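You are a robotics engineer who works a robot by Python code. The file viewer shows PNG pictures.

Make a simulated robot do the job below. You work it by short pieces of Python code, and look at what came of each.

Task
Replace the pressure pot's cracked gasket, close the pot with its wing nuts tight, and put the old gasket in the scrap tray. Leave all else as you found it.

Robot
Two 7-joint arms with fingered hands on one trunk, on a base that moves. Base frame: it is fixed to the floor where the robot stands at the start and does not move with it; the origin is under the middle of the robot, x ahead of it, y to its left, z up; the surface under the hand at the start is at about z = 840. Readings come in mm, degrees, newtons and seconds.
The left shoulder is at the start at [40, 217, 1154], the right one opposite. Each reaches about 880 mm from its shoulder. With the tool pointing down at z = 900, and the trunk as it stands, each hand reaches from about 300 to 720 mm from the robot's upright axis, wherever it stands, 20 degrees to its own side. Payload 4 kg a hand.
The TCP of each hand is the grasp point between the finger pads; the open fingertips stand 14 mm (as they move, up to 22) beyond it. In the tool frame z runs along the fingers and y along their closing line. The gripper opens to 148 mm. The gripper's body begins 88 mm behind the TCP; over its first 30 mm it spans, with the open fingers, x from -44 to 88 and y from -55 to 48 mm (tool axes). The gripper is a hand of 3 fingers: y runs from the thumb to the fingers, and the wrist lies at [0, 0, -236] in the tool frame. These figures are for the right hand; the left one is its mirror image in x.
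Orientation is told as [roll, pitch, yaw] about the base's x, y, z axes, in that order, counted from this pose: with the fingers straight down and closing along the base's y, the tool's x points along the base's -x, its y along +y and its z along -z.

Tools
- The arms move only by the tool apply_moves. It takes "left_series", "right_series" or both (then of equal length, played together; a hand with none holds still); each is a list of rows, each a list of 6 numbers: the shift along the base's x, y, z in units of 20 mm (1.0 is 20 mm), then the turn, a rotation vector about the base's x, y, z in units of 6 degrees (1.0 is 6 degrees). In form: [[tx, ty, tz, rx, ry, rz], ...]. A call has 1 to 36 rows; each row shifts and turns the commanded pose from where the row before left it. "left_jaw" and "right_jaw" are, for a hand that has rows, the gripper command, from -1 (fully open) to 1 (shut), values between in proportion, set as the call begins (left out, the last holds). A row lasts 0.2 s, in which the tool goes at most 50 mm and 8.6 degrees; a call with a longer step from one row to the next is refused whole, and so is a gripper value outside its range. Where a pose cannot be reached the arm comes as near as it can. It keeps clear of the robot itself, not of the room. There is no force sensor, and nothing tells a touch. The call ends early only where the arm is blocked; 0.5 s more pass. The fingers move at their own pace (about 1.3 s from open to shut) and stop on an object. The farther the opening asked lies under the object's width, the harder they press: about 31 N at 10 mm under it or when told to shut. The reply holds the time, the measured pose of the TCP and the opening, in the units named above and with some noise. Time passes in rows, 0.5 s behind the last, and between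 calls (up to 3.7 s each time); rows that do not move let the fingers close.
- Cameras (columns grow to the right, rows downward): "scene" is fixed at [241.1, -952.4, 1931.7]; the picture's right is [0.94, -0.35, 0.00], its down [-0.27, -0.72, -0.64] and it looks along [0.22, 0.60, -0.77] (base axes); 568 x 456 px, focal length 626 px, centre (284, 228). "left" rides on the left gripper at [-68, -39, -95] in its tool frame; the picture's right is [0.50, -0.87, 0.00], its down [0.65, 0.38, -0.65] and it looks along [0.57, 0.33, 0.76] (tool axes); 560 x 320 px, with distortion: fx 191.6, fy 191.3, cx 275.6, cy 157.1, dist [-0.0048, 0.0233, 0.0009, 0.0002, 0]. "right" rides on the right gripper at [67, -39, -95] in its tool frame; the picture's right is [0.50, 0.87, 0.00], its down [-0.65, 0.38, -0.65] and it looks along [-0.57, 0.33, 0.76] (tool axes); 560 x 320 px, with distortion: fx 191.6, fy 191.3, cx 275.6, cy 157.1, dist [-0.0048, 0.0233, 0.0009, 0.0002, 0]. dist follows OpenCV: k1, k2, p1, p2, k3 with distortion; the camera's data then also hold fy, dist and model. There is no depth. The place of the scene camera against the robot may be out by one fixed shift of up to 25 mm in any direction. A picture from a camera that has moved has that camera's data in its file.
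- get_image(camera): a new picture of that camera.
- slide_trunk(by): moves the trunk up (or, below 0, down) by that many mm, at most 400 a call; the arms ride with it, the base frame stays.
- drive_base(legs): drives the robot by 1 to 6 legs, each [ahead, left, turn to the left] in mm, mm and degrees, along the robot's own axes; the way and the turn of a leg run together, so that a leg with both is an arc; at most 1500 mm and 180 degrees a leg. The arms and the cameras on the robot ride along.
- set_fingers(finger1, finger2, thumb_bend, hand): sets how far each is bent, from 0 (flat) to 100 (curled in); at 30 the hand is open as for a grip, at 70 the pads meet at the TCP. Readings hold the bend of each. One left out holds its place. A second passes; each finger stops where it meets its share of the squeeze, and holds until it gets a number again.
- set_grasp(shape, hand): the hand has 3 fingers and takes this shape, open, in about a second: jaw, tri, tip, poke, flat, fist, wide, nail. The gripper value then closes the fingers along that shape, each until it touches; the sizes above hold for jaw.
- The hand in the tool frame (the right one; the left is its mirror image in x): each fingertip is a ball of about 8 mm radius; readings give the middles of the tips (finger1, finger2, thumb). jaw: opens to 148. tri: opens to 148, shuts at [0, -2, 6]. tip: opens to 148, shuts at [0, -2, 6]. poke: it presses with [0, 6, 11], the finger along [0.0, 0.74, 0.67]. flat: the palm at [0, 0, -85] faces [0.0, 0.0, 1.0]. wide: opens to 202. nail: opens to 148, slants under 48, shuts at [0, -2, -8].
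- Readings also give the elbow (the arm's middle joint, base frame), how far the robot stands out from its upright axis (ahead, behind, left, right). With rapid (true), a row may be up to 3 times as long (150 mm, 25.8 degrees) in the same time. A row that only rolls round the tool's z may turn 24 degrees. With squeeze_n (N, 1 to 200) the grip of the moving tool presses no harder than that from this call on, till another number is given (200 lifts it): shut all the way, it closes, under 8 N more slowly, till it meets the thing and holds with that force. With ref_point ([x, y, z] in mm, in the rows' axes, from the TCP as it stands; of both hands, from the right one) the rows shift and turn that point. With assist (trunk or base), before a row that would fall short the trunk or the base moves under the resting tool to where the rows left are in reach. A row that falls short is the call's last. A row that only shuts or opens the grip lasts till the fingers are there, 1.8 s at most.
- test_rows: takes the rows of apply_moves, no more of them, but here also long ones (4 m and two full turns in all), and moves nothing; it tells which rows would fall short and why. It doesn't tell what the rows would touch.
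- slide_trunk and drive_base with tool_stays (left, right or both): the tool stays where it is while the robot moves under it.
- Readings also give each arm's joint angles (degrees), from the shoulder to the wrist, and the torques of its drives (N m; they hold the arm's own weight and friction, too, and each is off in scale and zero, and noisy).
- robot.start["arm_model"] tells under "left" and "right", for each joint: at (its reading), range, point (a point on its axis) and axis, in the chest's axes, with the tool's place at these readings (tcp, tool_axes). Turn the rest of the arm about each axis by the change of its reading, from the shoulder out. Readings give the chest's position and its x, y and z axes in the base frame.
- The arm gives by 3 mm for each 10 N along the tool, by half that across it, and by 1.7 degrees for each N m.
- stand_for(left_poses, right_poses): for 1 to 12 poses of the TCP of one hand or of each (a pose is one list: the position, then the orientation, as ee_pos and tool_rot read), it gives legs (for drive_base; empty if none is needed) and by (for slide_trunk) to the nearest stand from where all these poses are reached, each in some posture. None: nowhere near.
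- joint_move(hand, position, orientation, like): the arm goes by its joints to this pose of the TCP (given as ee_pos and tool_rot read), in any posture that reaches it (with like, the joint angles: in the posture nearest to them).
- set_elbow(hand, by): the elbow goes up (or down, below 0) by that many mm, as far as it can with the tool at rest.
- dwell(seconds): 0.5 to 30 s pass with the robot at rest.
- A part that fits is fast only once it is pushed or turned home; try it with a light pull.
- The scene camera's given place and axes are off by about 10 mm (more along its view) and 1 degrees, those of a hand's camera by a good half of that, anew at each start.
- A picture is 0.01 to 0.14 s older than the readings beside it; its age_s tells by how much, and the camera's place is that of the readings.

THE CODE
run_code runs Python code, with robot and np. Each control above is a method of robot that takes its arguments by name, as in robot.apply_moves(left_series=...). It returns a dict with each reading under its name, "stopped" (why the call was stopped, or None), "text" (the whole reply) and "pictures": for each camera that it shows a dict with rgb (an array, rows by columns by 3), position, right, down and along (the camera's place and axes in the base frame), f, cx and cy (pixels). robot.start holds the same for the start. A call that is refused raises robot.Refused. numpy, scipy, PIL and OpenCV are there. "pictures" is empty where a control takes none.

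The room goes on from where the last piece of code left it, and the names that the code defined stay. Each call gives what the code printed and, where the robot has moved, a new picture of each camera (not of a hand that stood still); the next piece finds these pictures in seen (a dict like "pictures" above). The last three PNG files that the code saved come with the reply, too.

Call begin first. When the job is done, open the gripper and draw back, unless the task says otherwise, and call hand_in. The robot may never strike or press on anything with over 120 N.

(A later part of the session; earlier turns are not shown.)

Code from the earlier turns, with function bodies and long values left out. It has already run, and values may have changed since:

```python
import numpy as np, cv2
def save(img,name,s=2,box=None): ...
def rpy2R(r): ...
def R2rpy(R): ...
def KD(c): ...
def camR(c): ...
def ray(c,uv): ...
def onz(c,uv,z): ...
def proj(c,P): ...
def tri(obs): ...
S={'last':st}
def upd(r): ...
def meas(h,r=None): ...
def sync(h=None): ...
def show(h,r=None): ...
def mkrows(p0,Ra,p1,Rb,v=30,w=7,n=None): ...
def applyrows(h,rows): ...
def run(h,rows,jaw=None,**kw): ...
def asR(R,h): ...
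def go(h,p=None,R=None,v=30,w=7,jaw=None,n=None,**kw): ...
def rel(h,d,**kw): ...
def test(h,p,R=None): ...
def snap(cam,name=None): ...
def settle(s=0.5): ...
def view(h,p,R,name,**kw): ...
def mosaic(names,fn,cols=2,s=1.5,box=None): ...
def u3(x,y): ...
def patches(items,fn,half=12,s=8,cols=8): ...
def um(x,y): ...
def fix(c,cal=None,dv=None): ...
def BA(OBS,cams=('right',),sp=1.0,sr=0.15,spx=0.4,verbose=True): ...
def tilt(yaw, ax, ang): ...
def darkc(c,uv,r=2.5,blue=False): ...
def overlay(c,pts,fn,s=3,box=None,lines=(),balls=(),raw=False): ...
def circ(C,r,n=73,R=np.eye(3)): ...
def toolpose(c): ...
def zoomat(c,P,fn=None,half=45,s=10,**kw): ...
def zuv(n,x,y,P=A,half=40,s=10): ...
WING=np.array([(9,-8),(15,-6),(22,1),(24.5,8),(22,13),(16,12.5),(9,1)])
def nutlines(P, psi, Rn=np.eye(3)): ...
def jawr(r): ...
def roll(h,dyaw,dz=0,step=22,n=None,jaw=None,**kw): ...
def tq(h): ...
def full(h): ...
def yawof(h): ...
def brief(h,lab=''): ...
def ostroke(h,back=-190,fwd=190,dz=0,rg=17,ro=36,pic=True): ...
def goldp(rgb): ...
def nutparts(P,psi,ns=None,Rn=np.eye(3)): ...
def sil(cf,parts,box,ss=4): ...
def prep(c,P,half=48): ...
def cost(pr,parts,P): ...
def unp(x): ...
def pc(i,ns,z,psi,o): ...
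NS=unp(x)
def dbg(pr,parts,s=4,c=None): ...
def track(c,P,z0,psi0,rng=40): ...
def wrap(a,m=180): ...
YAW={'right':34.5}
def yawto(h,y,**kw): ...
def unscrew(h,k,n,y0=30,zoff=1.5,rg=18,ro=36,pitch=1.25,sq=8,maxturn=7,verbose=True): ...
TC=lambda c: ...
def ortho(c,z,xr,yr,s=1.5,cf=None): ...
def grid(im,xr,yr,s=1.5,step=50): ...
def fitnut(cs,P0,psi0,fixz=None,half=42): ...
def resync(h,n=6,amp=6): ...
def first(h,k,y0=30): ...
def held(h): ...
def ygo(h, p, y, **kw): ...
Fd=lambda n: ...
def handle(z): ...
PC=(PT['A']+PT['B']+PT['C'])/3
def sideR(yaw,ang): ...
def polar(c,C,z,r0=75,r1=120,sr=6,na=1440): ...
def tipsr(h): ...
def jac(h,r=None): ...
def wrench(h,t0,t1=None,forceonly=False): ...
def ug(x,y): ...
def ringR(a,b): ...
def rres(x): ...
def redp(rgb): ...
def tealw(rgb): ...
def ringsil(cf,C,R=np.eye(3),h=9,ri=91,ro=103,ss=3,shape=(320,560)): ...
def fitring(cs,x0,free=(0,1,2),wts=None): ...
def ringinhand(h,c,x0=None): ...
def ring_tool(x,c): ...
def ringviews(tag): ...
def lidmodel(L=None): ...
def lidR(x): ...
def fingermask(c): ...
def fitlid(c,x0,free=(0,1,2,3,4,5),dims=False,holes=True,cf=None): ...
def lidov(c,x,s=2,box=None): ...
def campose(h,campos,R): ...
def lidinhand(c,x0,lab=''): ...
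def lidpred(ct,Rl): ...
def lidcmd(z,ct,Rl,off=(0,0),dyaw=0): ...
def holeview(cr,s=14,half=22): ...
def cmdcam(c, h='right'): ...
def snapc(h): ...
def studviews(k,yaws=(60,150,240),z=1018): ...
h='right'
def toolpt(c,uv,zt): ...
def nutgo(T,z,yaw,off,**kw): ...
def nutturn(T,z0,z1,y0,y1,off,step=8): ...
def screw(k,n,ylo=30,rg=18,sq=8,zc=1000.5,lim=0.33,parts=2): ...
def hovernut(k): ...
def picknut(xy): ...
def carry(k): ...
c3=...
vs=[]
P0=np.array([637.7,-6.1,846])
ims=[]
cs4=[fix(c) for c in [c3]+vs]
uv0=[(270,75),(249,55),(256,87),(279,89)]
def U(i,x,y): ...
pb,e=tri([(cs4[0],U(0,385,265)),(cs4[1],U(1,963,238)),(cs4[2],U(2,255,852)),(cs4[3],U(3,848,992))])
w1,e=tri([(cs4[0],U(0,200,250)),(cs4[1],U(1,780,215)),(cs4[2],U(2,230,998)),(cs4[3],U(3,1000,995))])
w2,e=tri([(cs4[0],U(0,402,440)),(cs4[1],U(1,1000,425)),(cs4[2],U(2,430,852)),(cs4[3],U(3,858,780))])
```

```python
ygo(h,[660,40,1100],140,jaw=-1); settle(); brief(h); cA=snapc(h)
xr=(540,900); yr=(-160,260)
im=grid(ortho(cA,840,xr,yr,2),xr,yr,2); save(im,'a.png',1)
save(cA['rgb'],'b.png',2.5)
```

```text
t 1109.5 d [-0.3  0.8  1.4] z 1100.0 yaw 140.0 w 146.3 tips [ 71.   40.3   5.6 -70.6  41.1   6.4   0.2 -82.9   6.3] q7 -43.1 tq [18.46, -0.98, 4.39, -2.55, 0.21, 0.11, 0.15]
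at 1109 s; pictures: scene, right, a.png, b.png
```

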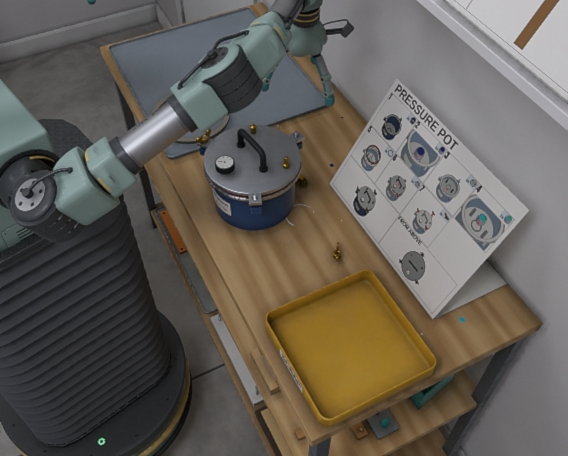

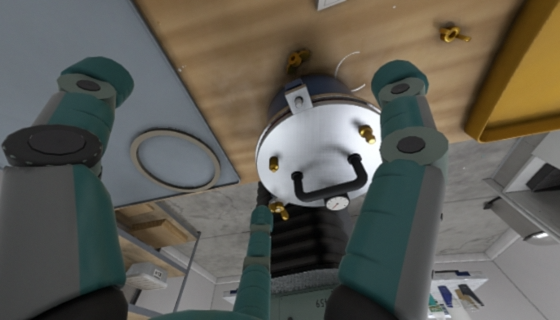

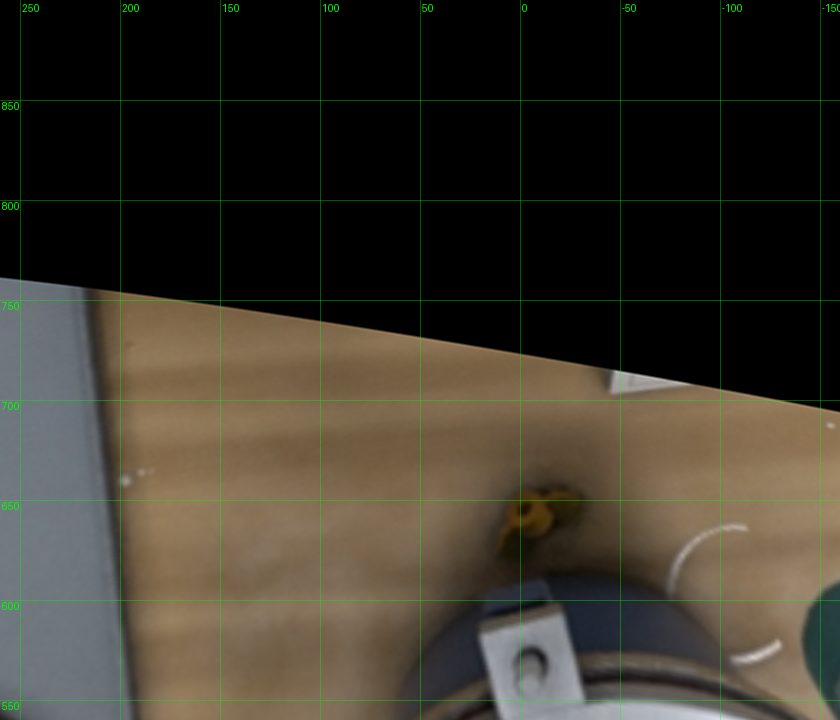

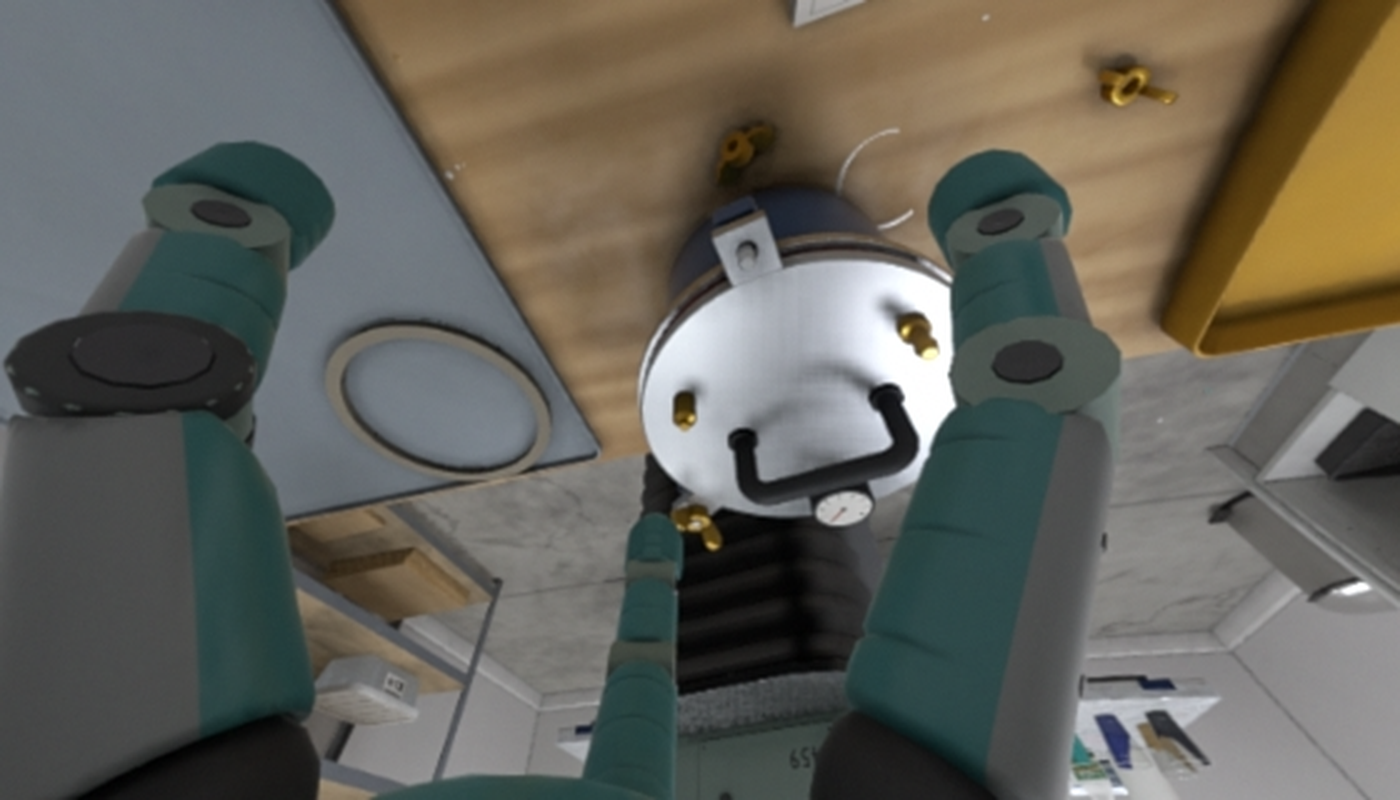

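```python
sc=snap('scene')
try: scf=fix(sc)
except Exception as e: scf=sc
print('back edge',onz(scf,(262,3),840),onz(scf,(540,325),840),'support',onz(scf,(506,285),840))
ygo(h,[620,-60,1110],190,jaw=jawr(40))
r=upd(robot.drive_base(legs=[[0,0,20]])); print(r['text'][:200],r['stopped']); sync(); YAW[h]=210+wrap(yawof(h)-210,360); print(YAW, r['robot x, y, heading'])
r=upd(robot.set_grasp(shape='wide',hand='right')); brief(h); print(r['right_bend'])
ygo(h,[700,60,1100],192); resync(h,4); cW=snapc(h); save(cW['rgb'],'a.png',2.5)
print(test(h,[730,76,885]))
```

```text
back edge [815.3 811.3 840. ] [ 949.8 -516.1  840. ] support [ 939.9 -409.   840. ]
t: 1113.3
left_ee_pos: [84.0, 572.3, 1128.9]
left_tool_rot: [-0.2, -0.1, 159.7]
left_grip_width: 54.9
left_shape: jaw
left_bend: [55.0, 55.0, 55.0]
left_fingertips: [[-30.6, 18.0, 5.5], [30.8, 18.8, 5 None
{'right': np.float64(209.60000000000002), 'left': np.float64(139.9)} [4.5, 2.8, 40.1]
 t 1114.2 d [-0.5  1.   1.2] z 1109.3 yaw -150.4 w 179.7 tips [  91.    52.9   -8.2  -93.1   53.9  -10.4   -0.3 -105.7  -10.2] q7 -83.5 tq [15.95, -4.09, 5.92, -2.63, 0.26, 0.16, 0.13]
[10.0, 7.0, 15.0]
resync right [-1.1  0.6 -0.4] sd [0.5 0.6 0.7] [-0.35, -0.06, -0.11]
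every row is in reach
right fingertips at the last pose, as now bent (base frame): [[835.0, 43.0, 898.0], [649.0, 5.0, 897.0], [708.0, 183.0, 899.0]]
at 1121 s; pictures: scene, right, left, a.png
```

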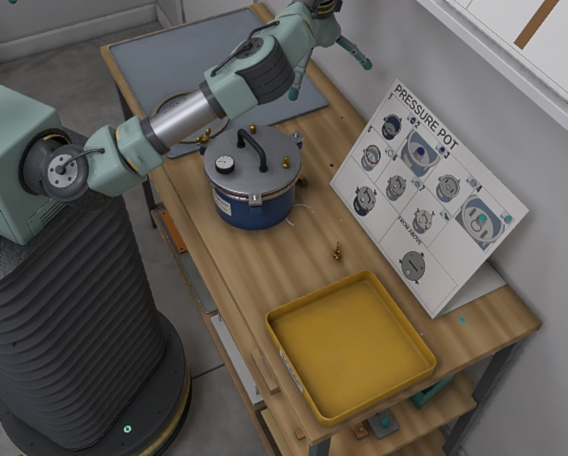

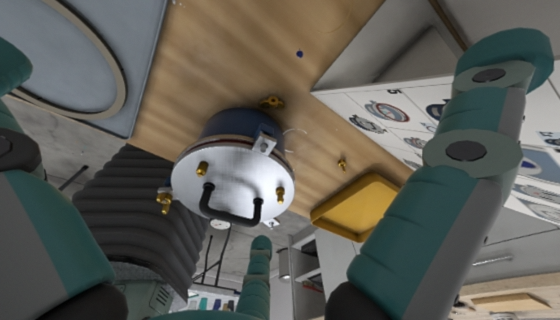

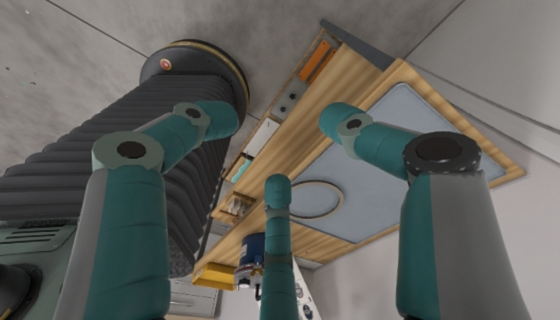

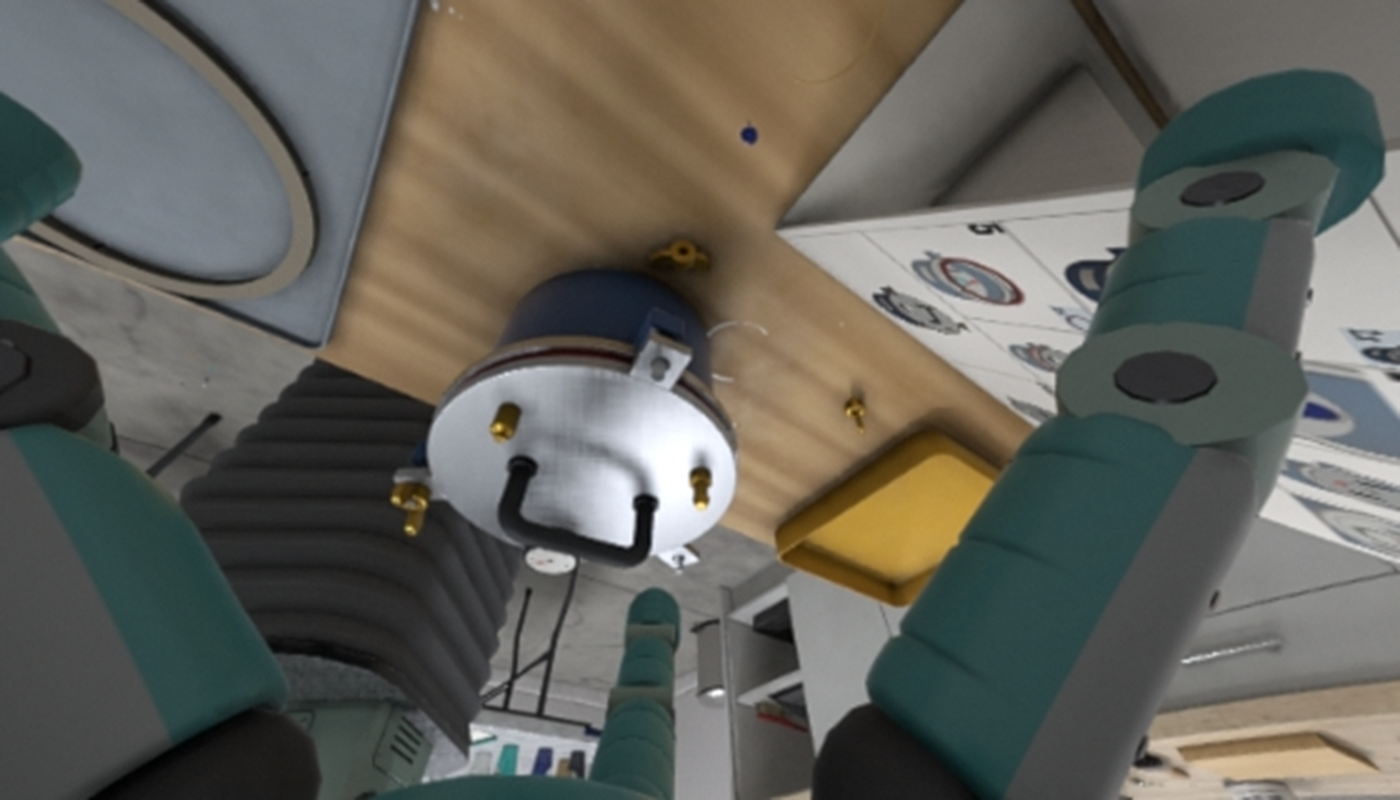

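```python
go(h,[738,85,1100],jaw=-0.5); go(h,n=1); brief(h); t0=tq(h)
for z in (1020,970,935,900):
    r=go(h,[738,85,z],v=15); brief(h,str(wrench(h,t0,forceonly=True)))
    if r['stopped']: break
go(h,jaw=-1,n=1); go(h,n=2); brief(h); print(S['last']['right_bend'])
c=snapc(h); save(c['rgb'],'a.png',2.5)
```

```text
t 1123.4 d [ 0.7  3.  -0.9] z 1100.0 yaw -168.1 w 151.3 tips [ 72.7  41.4   4.1 -72.4  42.5   4.6   0.2 -84.4   5.4] q7 -104.9 tq [18.18, -3.81, 3.37, -2.51, 0.26, 0.12, 0.16]
[ 0.4 -0.5  0.5] t 1125.8 d [ 0.7  1.2 -0.2] z 1020.0 yaw -168.1 w 151.3 tips [ 72.7  41.4   4.1 -72.4  42.5   4.6   0.2 -84.4   5.4] q7 -91.0 tq [17.2, -4.37, 4.27, -2.59, 0.33, 0.24, 0.08]
[-0.2 -0.8  0. ] t 1127.0 d [0.7 1.7 1.2] z 970.0 yaw -168.1 w 151.3 tips [ 72.7  41.4   4.1 -72.4  42.5   4.6   0.2 -84.4   5.4] q7 -86.0 tq [17.37, -2.76, 5.17, -2.01, 0.24, 0.07, 0.17]
[-0.2 -1.   0.1] t 1128.2 d [1.1 0.6 1.4] z 935.0 yaw -168.1 w 151.3 tips [ 72.7  41.4   4.1 -72.4  42.5   4.6   0.2 -84.4   5.4] q7 -83.2 tq [17.19, -3.0, 5.28, -2.31, 0.29, 0.05, 0.16]
[-0.1 -0.5 -0.2] t 1129.3 d [ 0.6  2.1 -0.3] z 900.0 yaw -168.1 w 151.3 tips [ 72.7  41.4   4.1 -72.4  42.5   4.6   0.2 -84.4   5.4] q7 -81.0 tq [17.36, -1.46, 5.32, -1.76, 0.25, 0.06, 0.17]
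 t 1130.7 d [ 0.7  2.1 -0.4] z 900.0 yaw -168.1 w 201.7 tips [  94.6   55.1  -12.1  -94.6   54.5  -11.5    0.4 -107.9  -12.8] q7 -81.0 tq [17.72, -1.98, 5.01, -2.07, 0.27, 0.14, 0.11]
[5.0, 5.0, 0.0]
at 1131 s; pictures: scene, right, a.png
```

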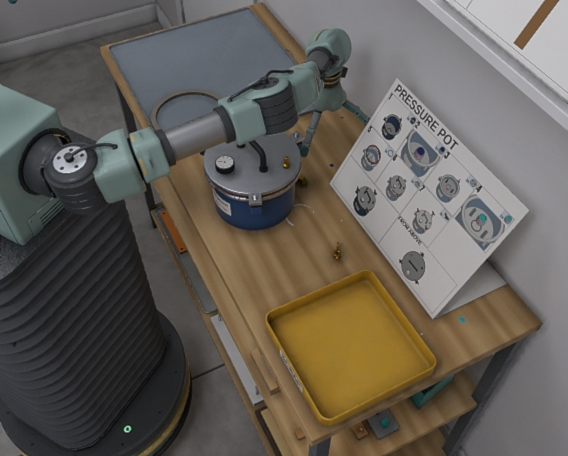

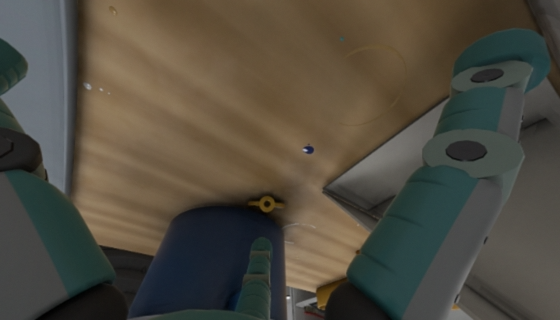

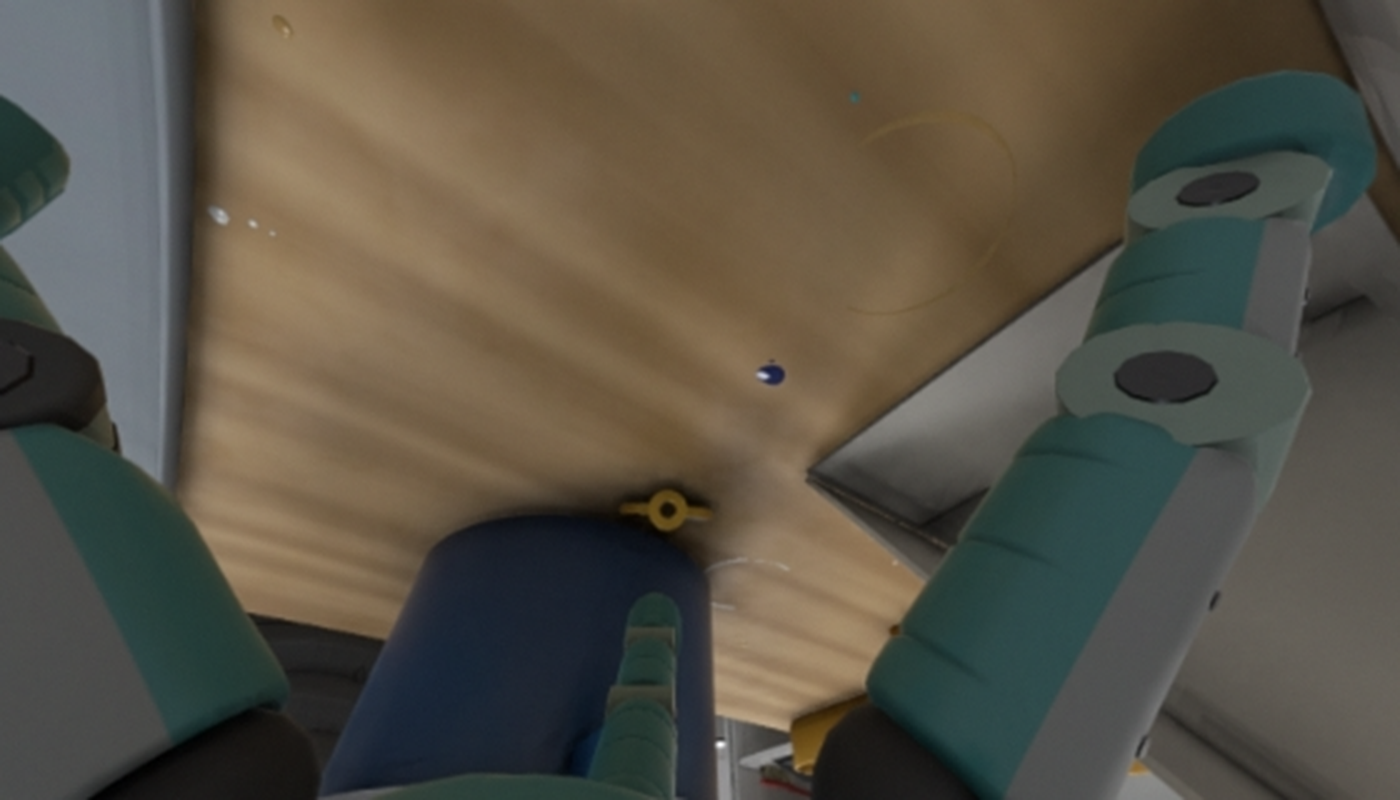

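```python
print(tri([(fix(c),(667/2.5-.3,510/2.5-.3)),(fix(cW),(683/2.5-.3,250/2.5-.3)),(cs4[2],U(2,255,852))]), onz(cmdcam(c),(667/2.5-.3,510/2.5-.3),853.5))
F2=np.array([-94.4,54.6,-11.8])
def tipgo(P,R,F=None,**kw):
    F=F2 if F is None else F
    return go(h,np.array(P,float)-R@F,R,**kw)
Rw=tilt(192,[np.sin(np.radians(42)),-np.cos(np.radians(42)),0],2)
print(Rw@np.array([0,0,-236]), Rw@F2, Rw@np.array([94.6,55,-12]), Rw@np.array([0,-108,-12.8]))
tipgo([655,9,880],Rw,v=10); t0=tq(h)
tipgo([640,-4,878],Rw,v=6); brief(h,str(wrench(h,t0,forceonly=True)))
tipgo([629,-14.5,876],Rw,v=5); brief(h,str(wrench(h,t0,forceonly=True))); c=snapc(h); print(S['last']['right_elbow'])
zoomat(c,np.array([635,-8,860]),'a.png',half=45,s=10)
```

```text
(array([648.3,   0.1, 854.3]), array([0.2, 0.6, 0.4])) [645.2  -1.5 853.5]
[ -6.1  -5.5 235.9] [-81.2 -73.3   8. ] [103.6 -34.4  13.9] [-22.8 105.3  14.7]
[ 0.1  0.4 -0.4] t 1133.2 d [-2.   1.2  0.6] z 870.0 yaw -168.0 w 201.7 tips [  94.6   55.1  -12.1  -94.6   54.5  -11.5    0.4 -107.9  -12.8] q7 -70.8 tq [16.86, -1.31, 5.76, -1.34, 0.21, 0.13, 0.17]
[-0.3 -0.3  1.1] t 1134.5 d [1.1 0.5 0.3] z 868.0 yaw -168.0 w 201.7 tips [  94.6   55.1  -12.1  -94.6   54.5  -11.5    0.4 -107.9  -12.8] q7 -68.0 tq [15.73, -1.51, 6.06, -1.27, 0.2, 0.03, 0.16]
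[532.4, -168.1, 1175.3]
at 1134 s; pictures: scene, right, a.png
```

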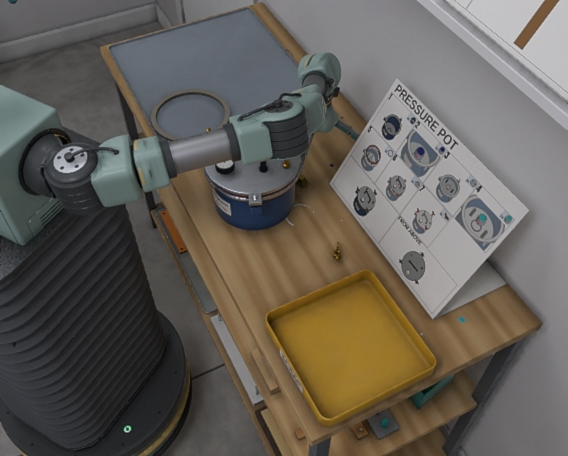

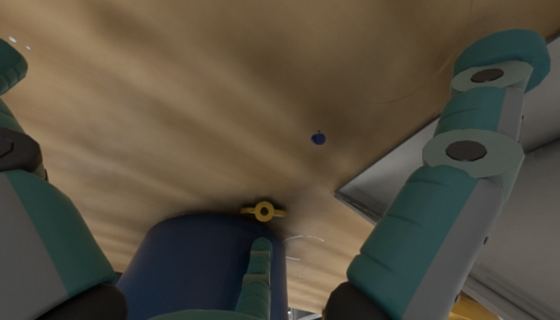

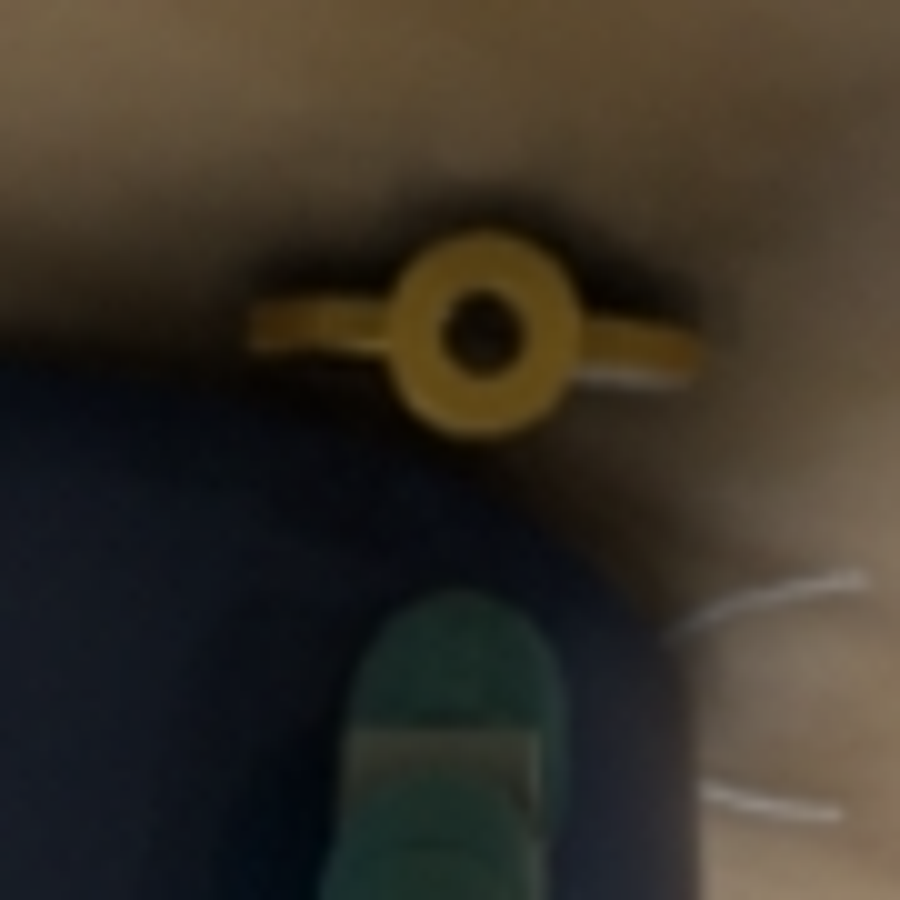

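```python
cs=[]
def zc(c,P,half=40,s=6):
    u,v=proj(fix(c),P)[0]; u=int(u); v=int(v)
    im=np.zeros((2*half,2*half,3)); a=c['rgb'][max(0,v-half):v+half,max(0,u-half):u+half].astype(float); im[:a.shape[0],:a.shape[1]]=a
    im=np.clip(255*(im/255*1.5)**0.8,0,255).astype(np.uint8)
    return cv2.resize(im,None,fx=s,fy=s,interpolation=cv2.INTER_CUBIC)
P=np.array([629.5,-16,876.])
for z in (866,858,852):
    P[2]=z; r=tipgo(P,Rw,v=4); F=wrench(h,t0,forceonly=True); brief(h,str(F)); cs.append(zc(snapc(h),P))
    if np.linalg.norm(F)>7: break
else:
    for d in (8,8,12):
        P+=d*np.array([np.cos(np.radians(42)),np.sin(np.radians(42)),0]); r=tipgo(P,Rw,v=3); F=wrench(h,t0,forceonly=True); brief(h,str(F)); cs.append(zc(snapc(h),P))
        if np.linalg.norm(F)>7: break
mosaic(cs,'a.png',cols=3,s=1)
```

```text
[ 0.4 -0.3  0.6] t 1135.7 d [-0.3  0.9  1.5] z 858.0 yaw -168.0 w 201.7 tips [  94.6   55.1  -12.1  -94.6   54.5  -11.5    0.4 -107.9  -12.8] q7 -67.8 tq [15.59, -2.2, 6.31, -1.55, 0.33, 0.2, 0.1]
[-0.3 -0.4  1.2] t 1136.6 d [-0.2  1.   0.8] z 850.0 yaw -168.0 w 201.7 tips [  94.6   55.1  -12.1  -94.6   54.5  -11.5    0.4 -107.9  -12.8] q7 -67.6 tq [15.68, -1.37, 6.14, -1.21, 0.21, 0.03, 0.16]
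[-0.4 -0.2  1.2] t 1137.3 d [0.4 0.2 0.5] z 844.0 yaw -168.0 w 201.7 tips [  94.6   55.1  -12.1  -94.6   54.5  -11.5    0.4 -107.9  -12.8] q7 -67.3 tq [15.56, -0.83, 6.22, -1.16, 0.17, 0.02, 0.16]
[-0.3 -0.3  1.1] t 1138.4 d [0.1 0.8 1.5] z 844.0 yaw -168.0 w 201.7 tips [  94.6   55.1  -12.1  -95.8   55.2  -11.9    0.4 -107.9  -12.8] q7 -69.0 tq [15.82, -1.38, 5.95, -1.72, 0.26, 0.01, 0.08]
[ 0.3  0.2 -0.3] t 1140.0 d [0.9 1.4 1.1] z 844.0 yaw -168.0 w 201.7 tips [  94.6   55.1  -12.1  -95.8   55.2  -11.9    0.4 -107.9  -12.8] q7 -71.1 tq [16.61, -1.58, 5.83, -1.78, 0.31, 0.16, 0.08]
[ 0.2  0.3 -0.1] t 1141.4 d [1.1 2.  1.4] z 844.0 yaw -168.0 w 201.7 tips [  94.6   55.1  -12.1  -95.8   55.2  -11.9    0.4 -107.9  -12.8] q7 -73.7 tq [16.6, -1.37, 5.62, -1.92, 0.33, 0.14, 0.09]
at 1141 s; pictures: scene, right, a.png
```

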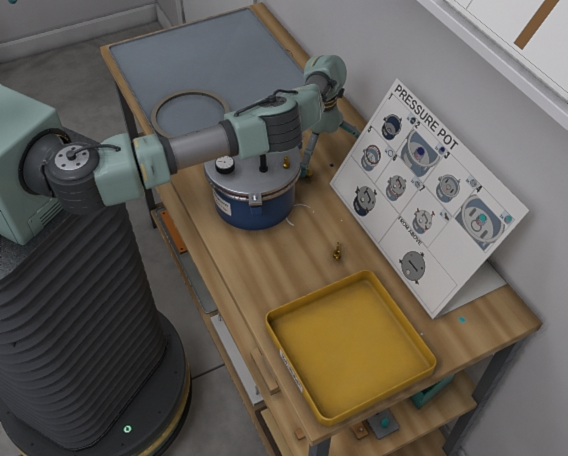

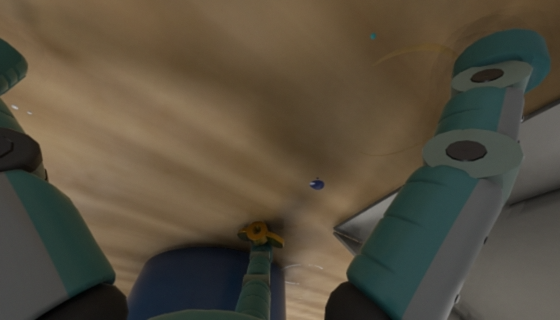

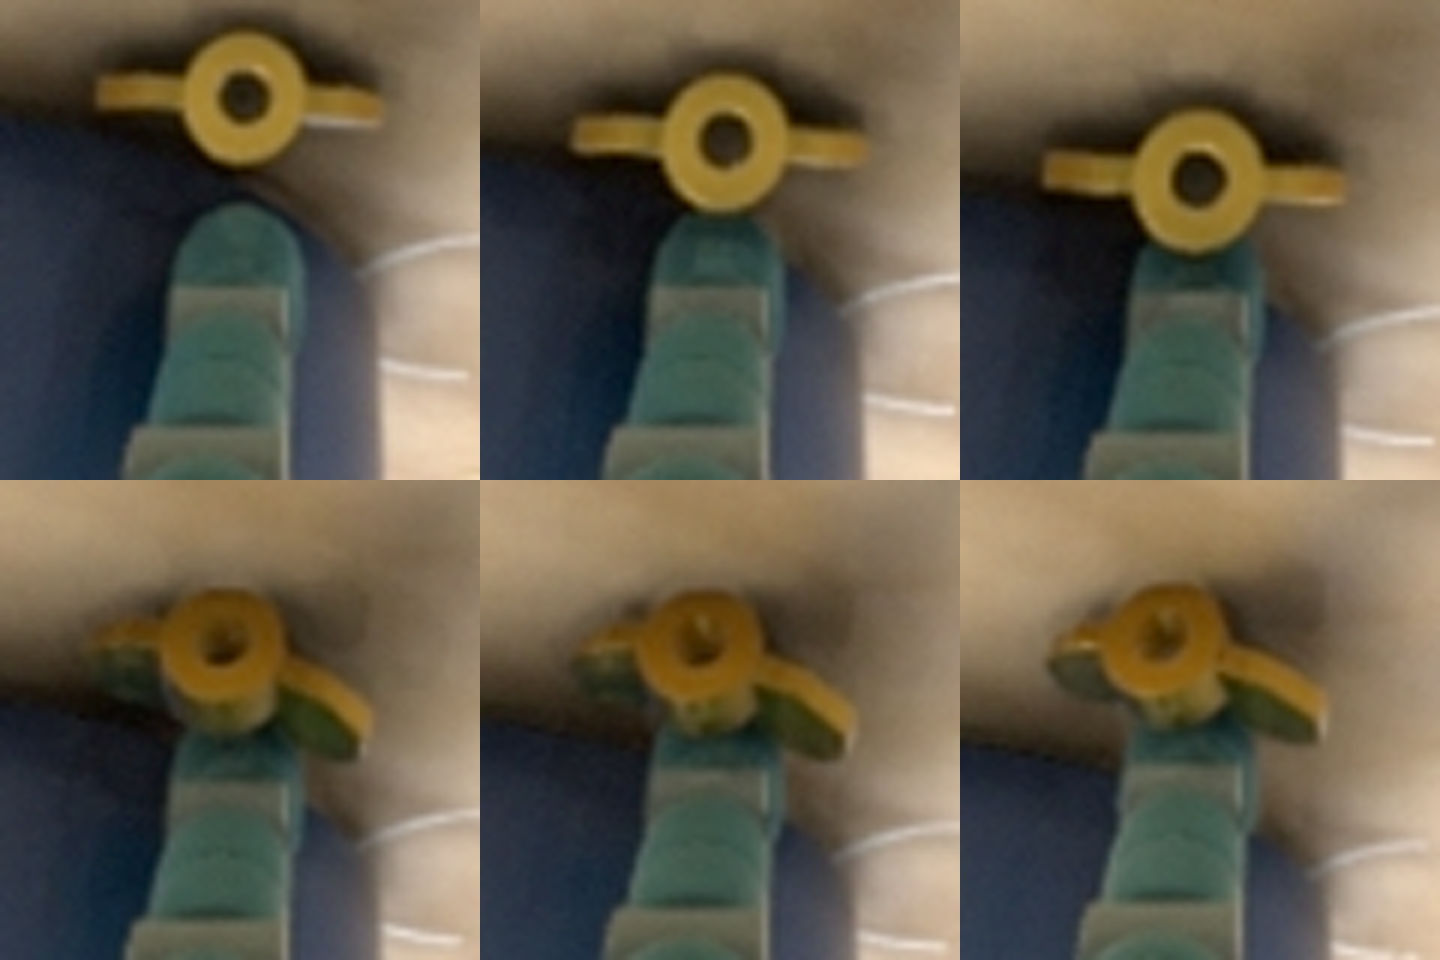

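```python
cs=[]
for d,a in ((10,52),(10,62),(10,70),(12,76),(12,80),(12,80)):
    P+=d*np.array([np.cos(np.radians(a)),np.sin(np.radians(a)),0]); r=tipgo(P,Rw,v=4); F=wrench(h,t0,forceonly=True); print(P,F); cs.append(zc(snapc(h),P))
    if np.linalg.norm(F)>7: break
mosaic(cs,'a.png',cols=3,s=1)
```

```text
[656.5  10.6 852. ] [-0.   0.3 -0. ]
[661.2  19.4 852. ] [ 0.1  0.7 -0.8]
[664.6  28.8 852. ] [-0.2  0.6 -0.6]
[667.5  40.5 852. ] [-0.1  0.6 -1.3]
[669.6  52.3 852. ] [-0.1  1.8 -2.7]
[671.7  64.1 852. ] [-0.1  1.3 -2. ]
at 1150 s; pictures: scene, right, a.png
```

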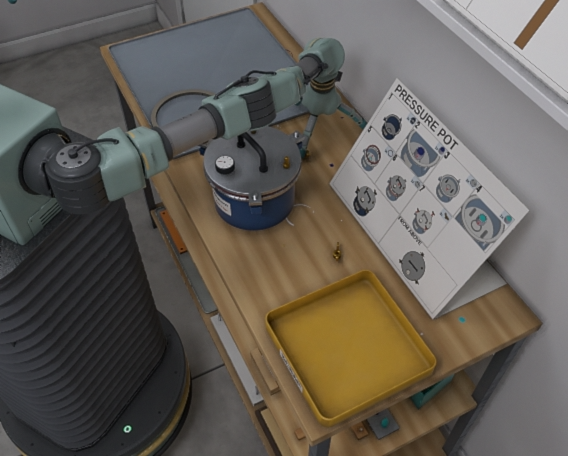

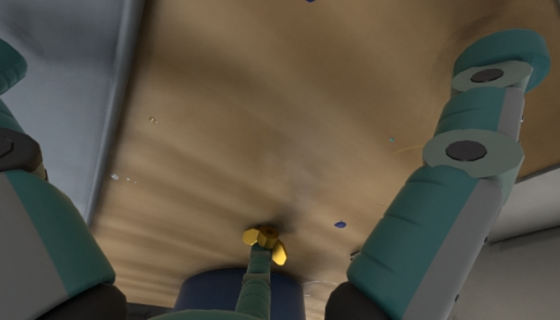

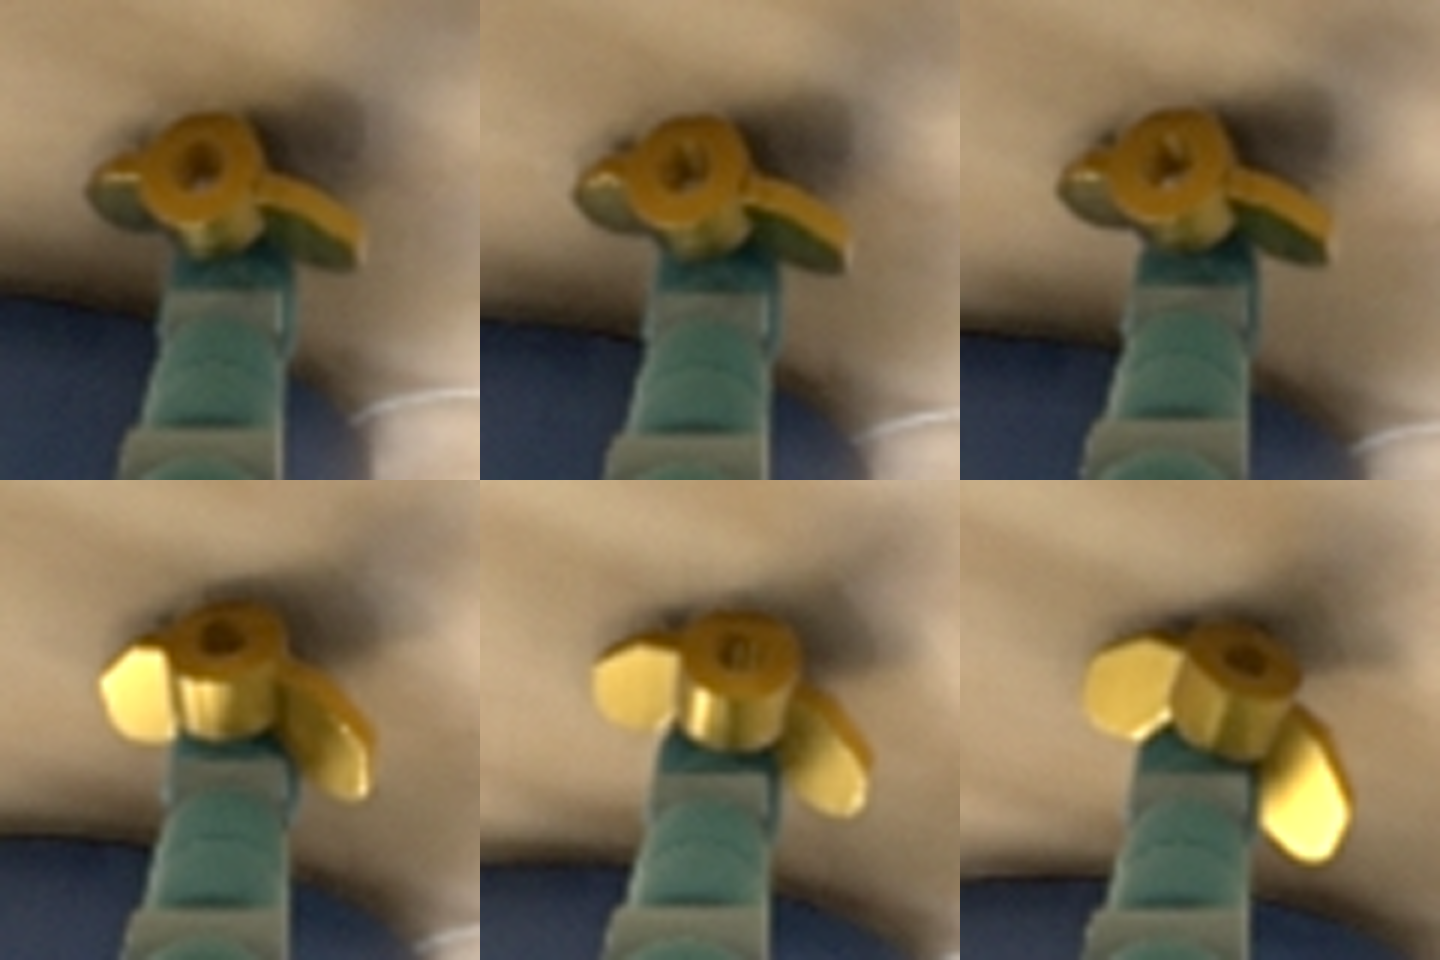

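```python
cs=[]
for d,a,dz in ((2.5,45,1.5),(2.5,45,1.5),(2.5,45,1.5),(2.5,45,1.0),(2.5,45,1.0),(2.5,45,0.5)):
    P+=d*np.array([np.cos(np.radians(a)),np.sin(np.radians(a)),0])+[0,0,dz]; r=tipgo(P,Rw,v=2); F=wrench(h,t0,forceonly=True); print(P,F); cs.append(zc(snapc(h),P))
    if np.linalg.norm(F)>7: break
mosaic(cs,'a.png',cols=3,s=1)
```

```text
[673.4  65.9 853.5] [ 0.3  1.9 -3.6]
[675.2  67.7 855. ] [ 0.7  2.2 -3.1]
[677.   69.4 856.5] [ 0.6  2.4 -3.5]
[678.7  71.2 857.5] [ 0.7  2.2 -4. ]
[680.5  73.  858.5] [ 0.4  2.1 -4.4]
[682.3  74.7 859. ] [ 0.2  2.1 -4.7]
at 1156 s; pictures: scene, right, a.png
```

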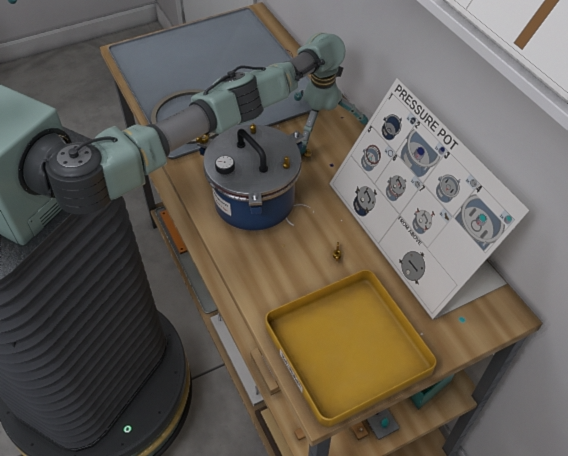

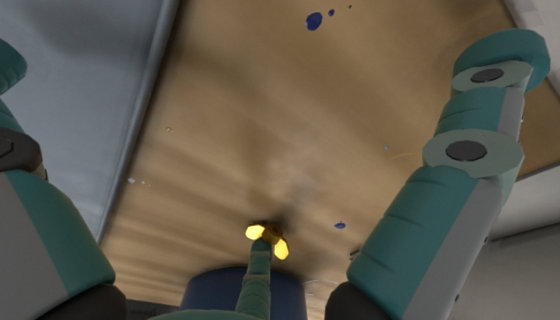

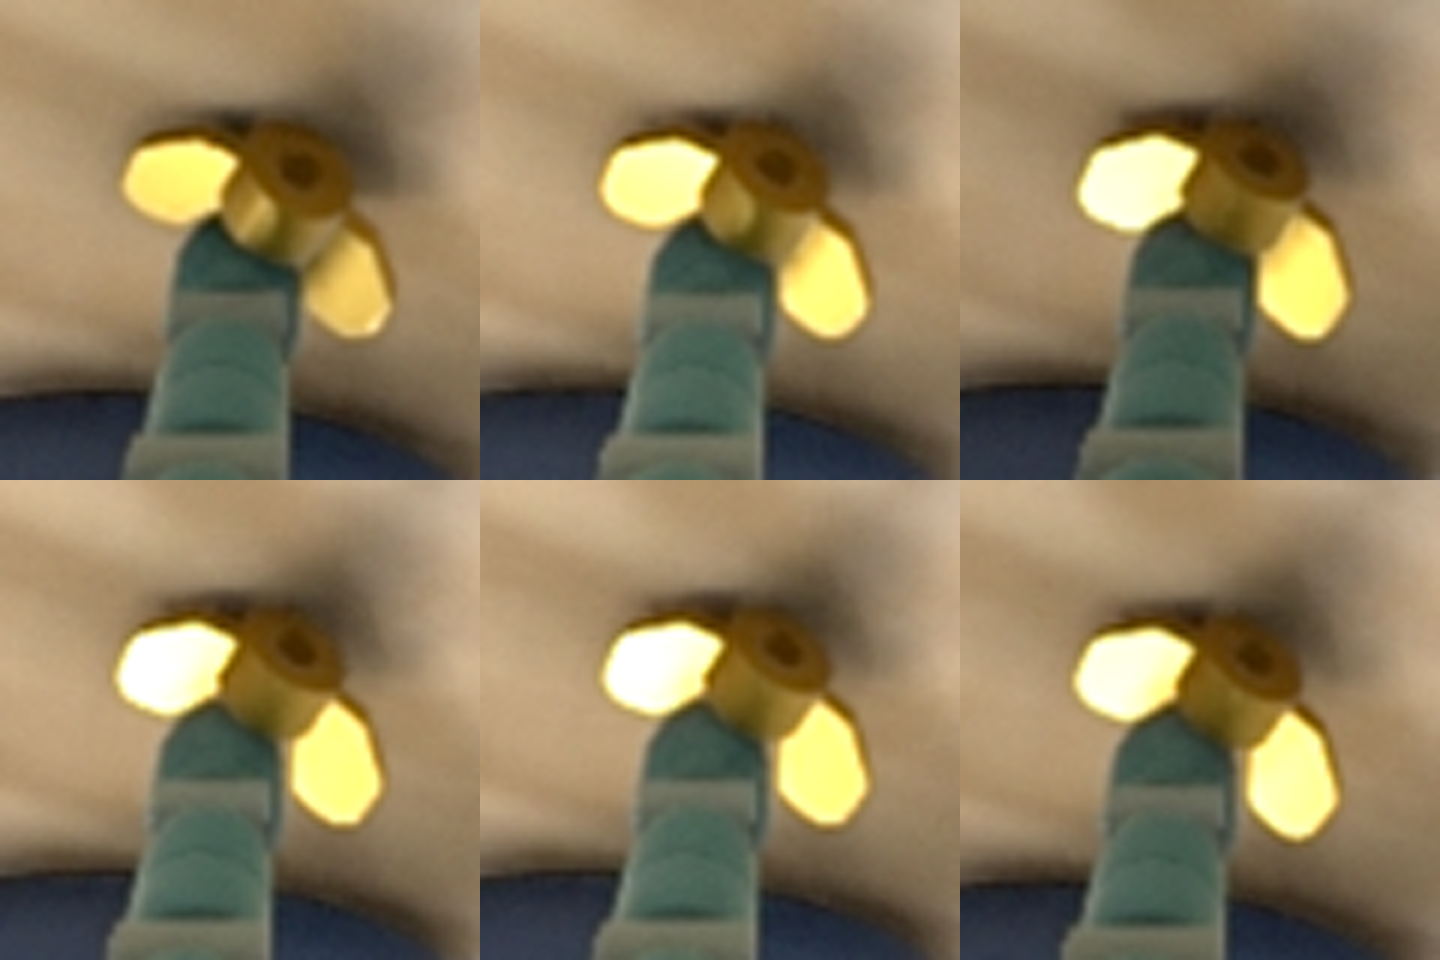

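```python
P+=np.array([-7,-7,-4.]); tipgo(P,Rw,v=2); P+=np.array([-7,-7,0.]); tipgo(P,Rw,v=3); cs=[zc(snapc(h),P)]
P[2]=900; tipgo(P,Rw,v=10); 
go(h,[720,115,930],[0,0,192],v=15); YAW[h]=192
r=upd(robot.set_grasp(shape='jaw',hand='right')); go(h,jaw=jawr(45),n=1)
vs=[]
for y in (192,120,60):
    ygo(h,[692,95,905],y); settle(); vs.append(snapc(h)); brief(h)
mosaic(cs+[zc(c,np.array([692,85,848])) for c in vs],'a.png',cols=2,s=1.4)
```

```text
t 1168.0 d [-4.5 -0.6 -0.4] z 905.0 yaw -168.0 w 74.5 tips [ 39.2  23.2   5.7 -39.2  23.1   5.3   0.3 -44.7   5.7] q7 -66.5 tq [16.39, -2.86, 6.15, -1.75, 0.24, 0.14, 0.13]
 t 1171.3 d [-5.  -0.4 -0.4] z 905.0 yaw 120.0 w 74.5 tips [ 39.2  23.2   5.7 -39.2  23.1   5.3   0.3 -44.7   5.7] q7 5.3 tq [16.45, -2.61, 6.22, -1.4, 0.23, 0.12, 0.09]
 t 1174.2 d [-5.4 -0.4  0.7] z 905.0 yaw 60.0 w 74.5 tips [ 39.2  23.2   5.7 -39.2  23.1   5.3   0.3 -44.7   5.7] q7 64.2 tq [16.8, -2.0, 6.31, -1.12, 0.22, 0.18, 0.1]
at 1174 s; pictures: scene, right, a.png
```

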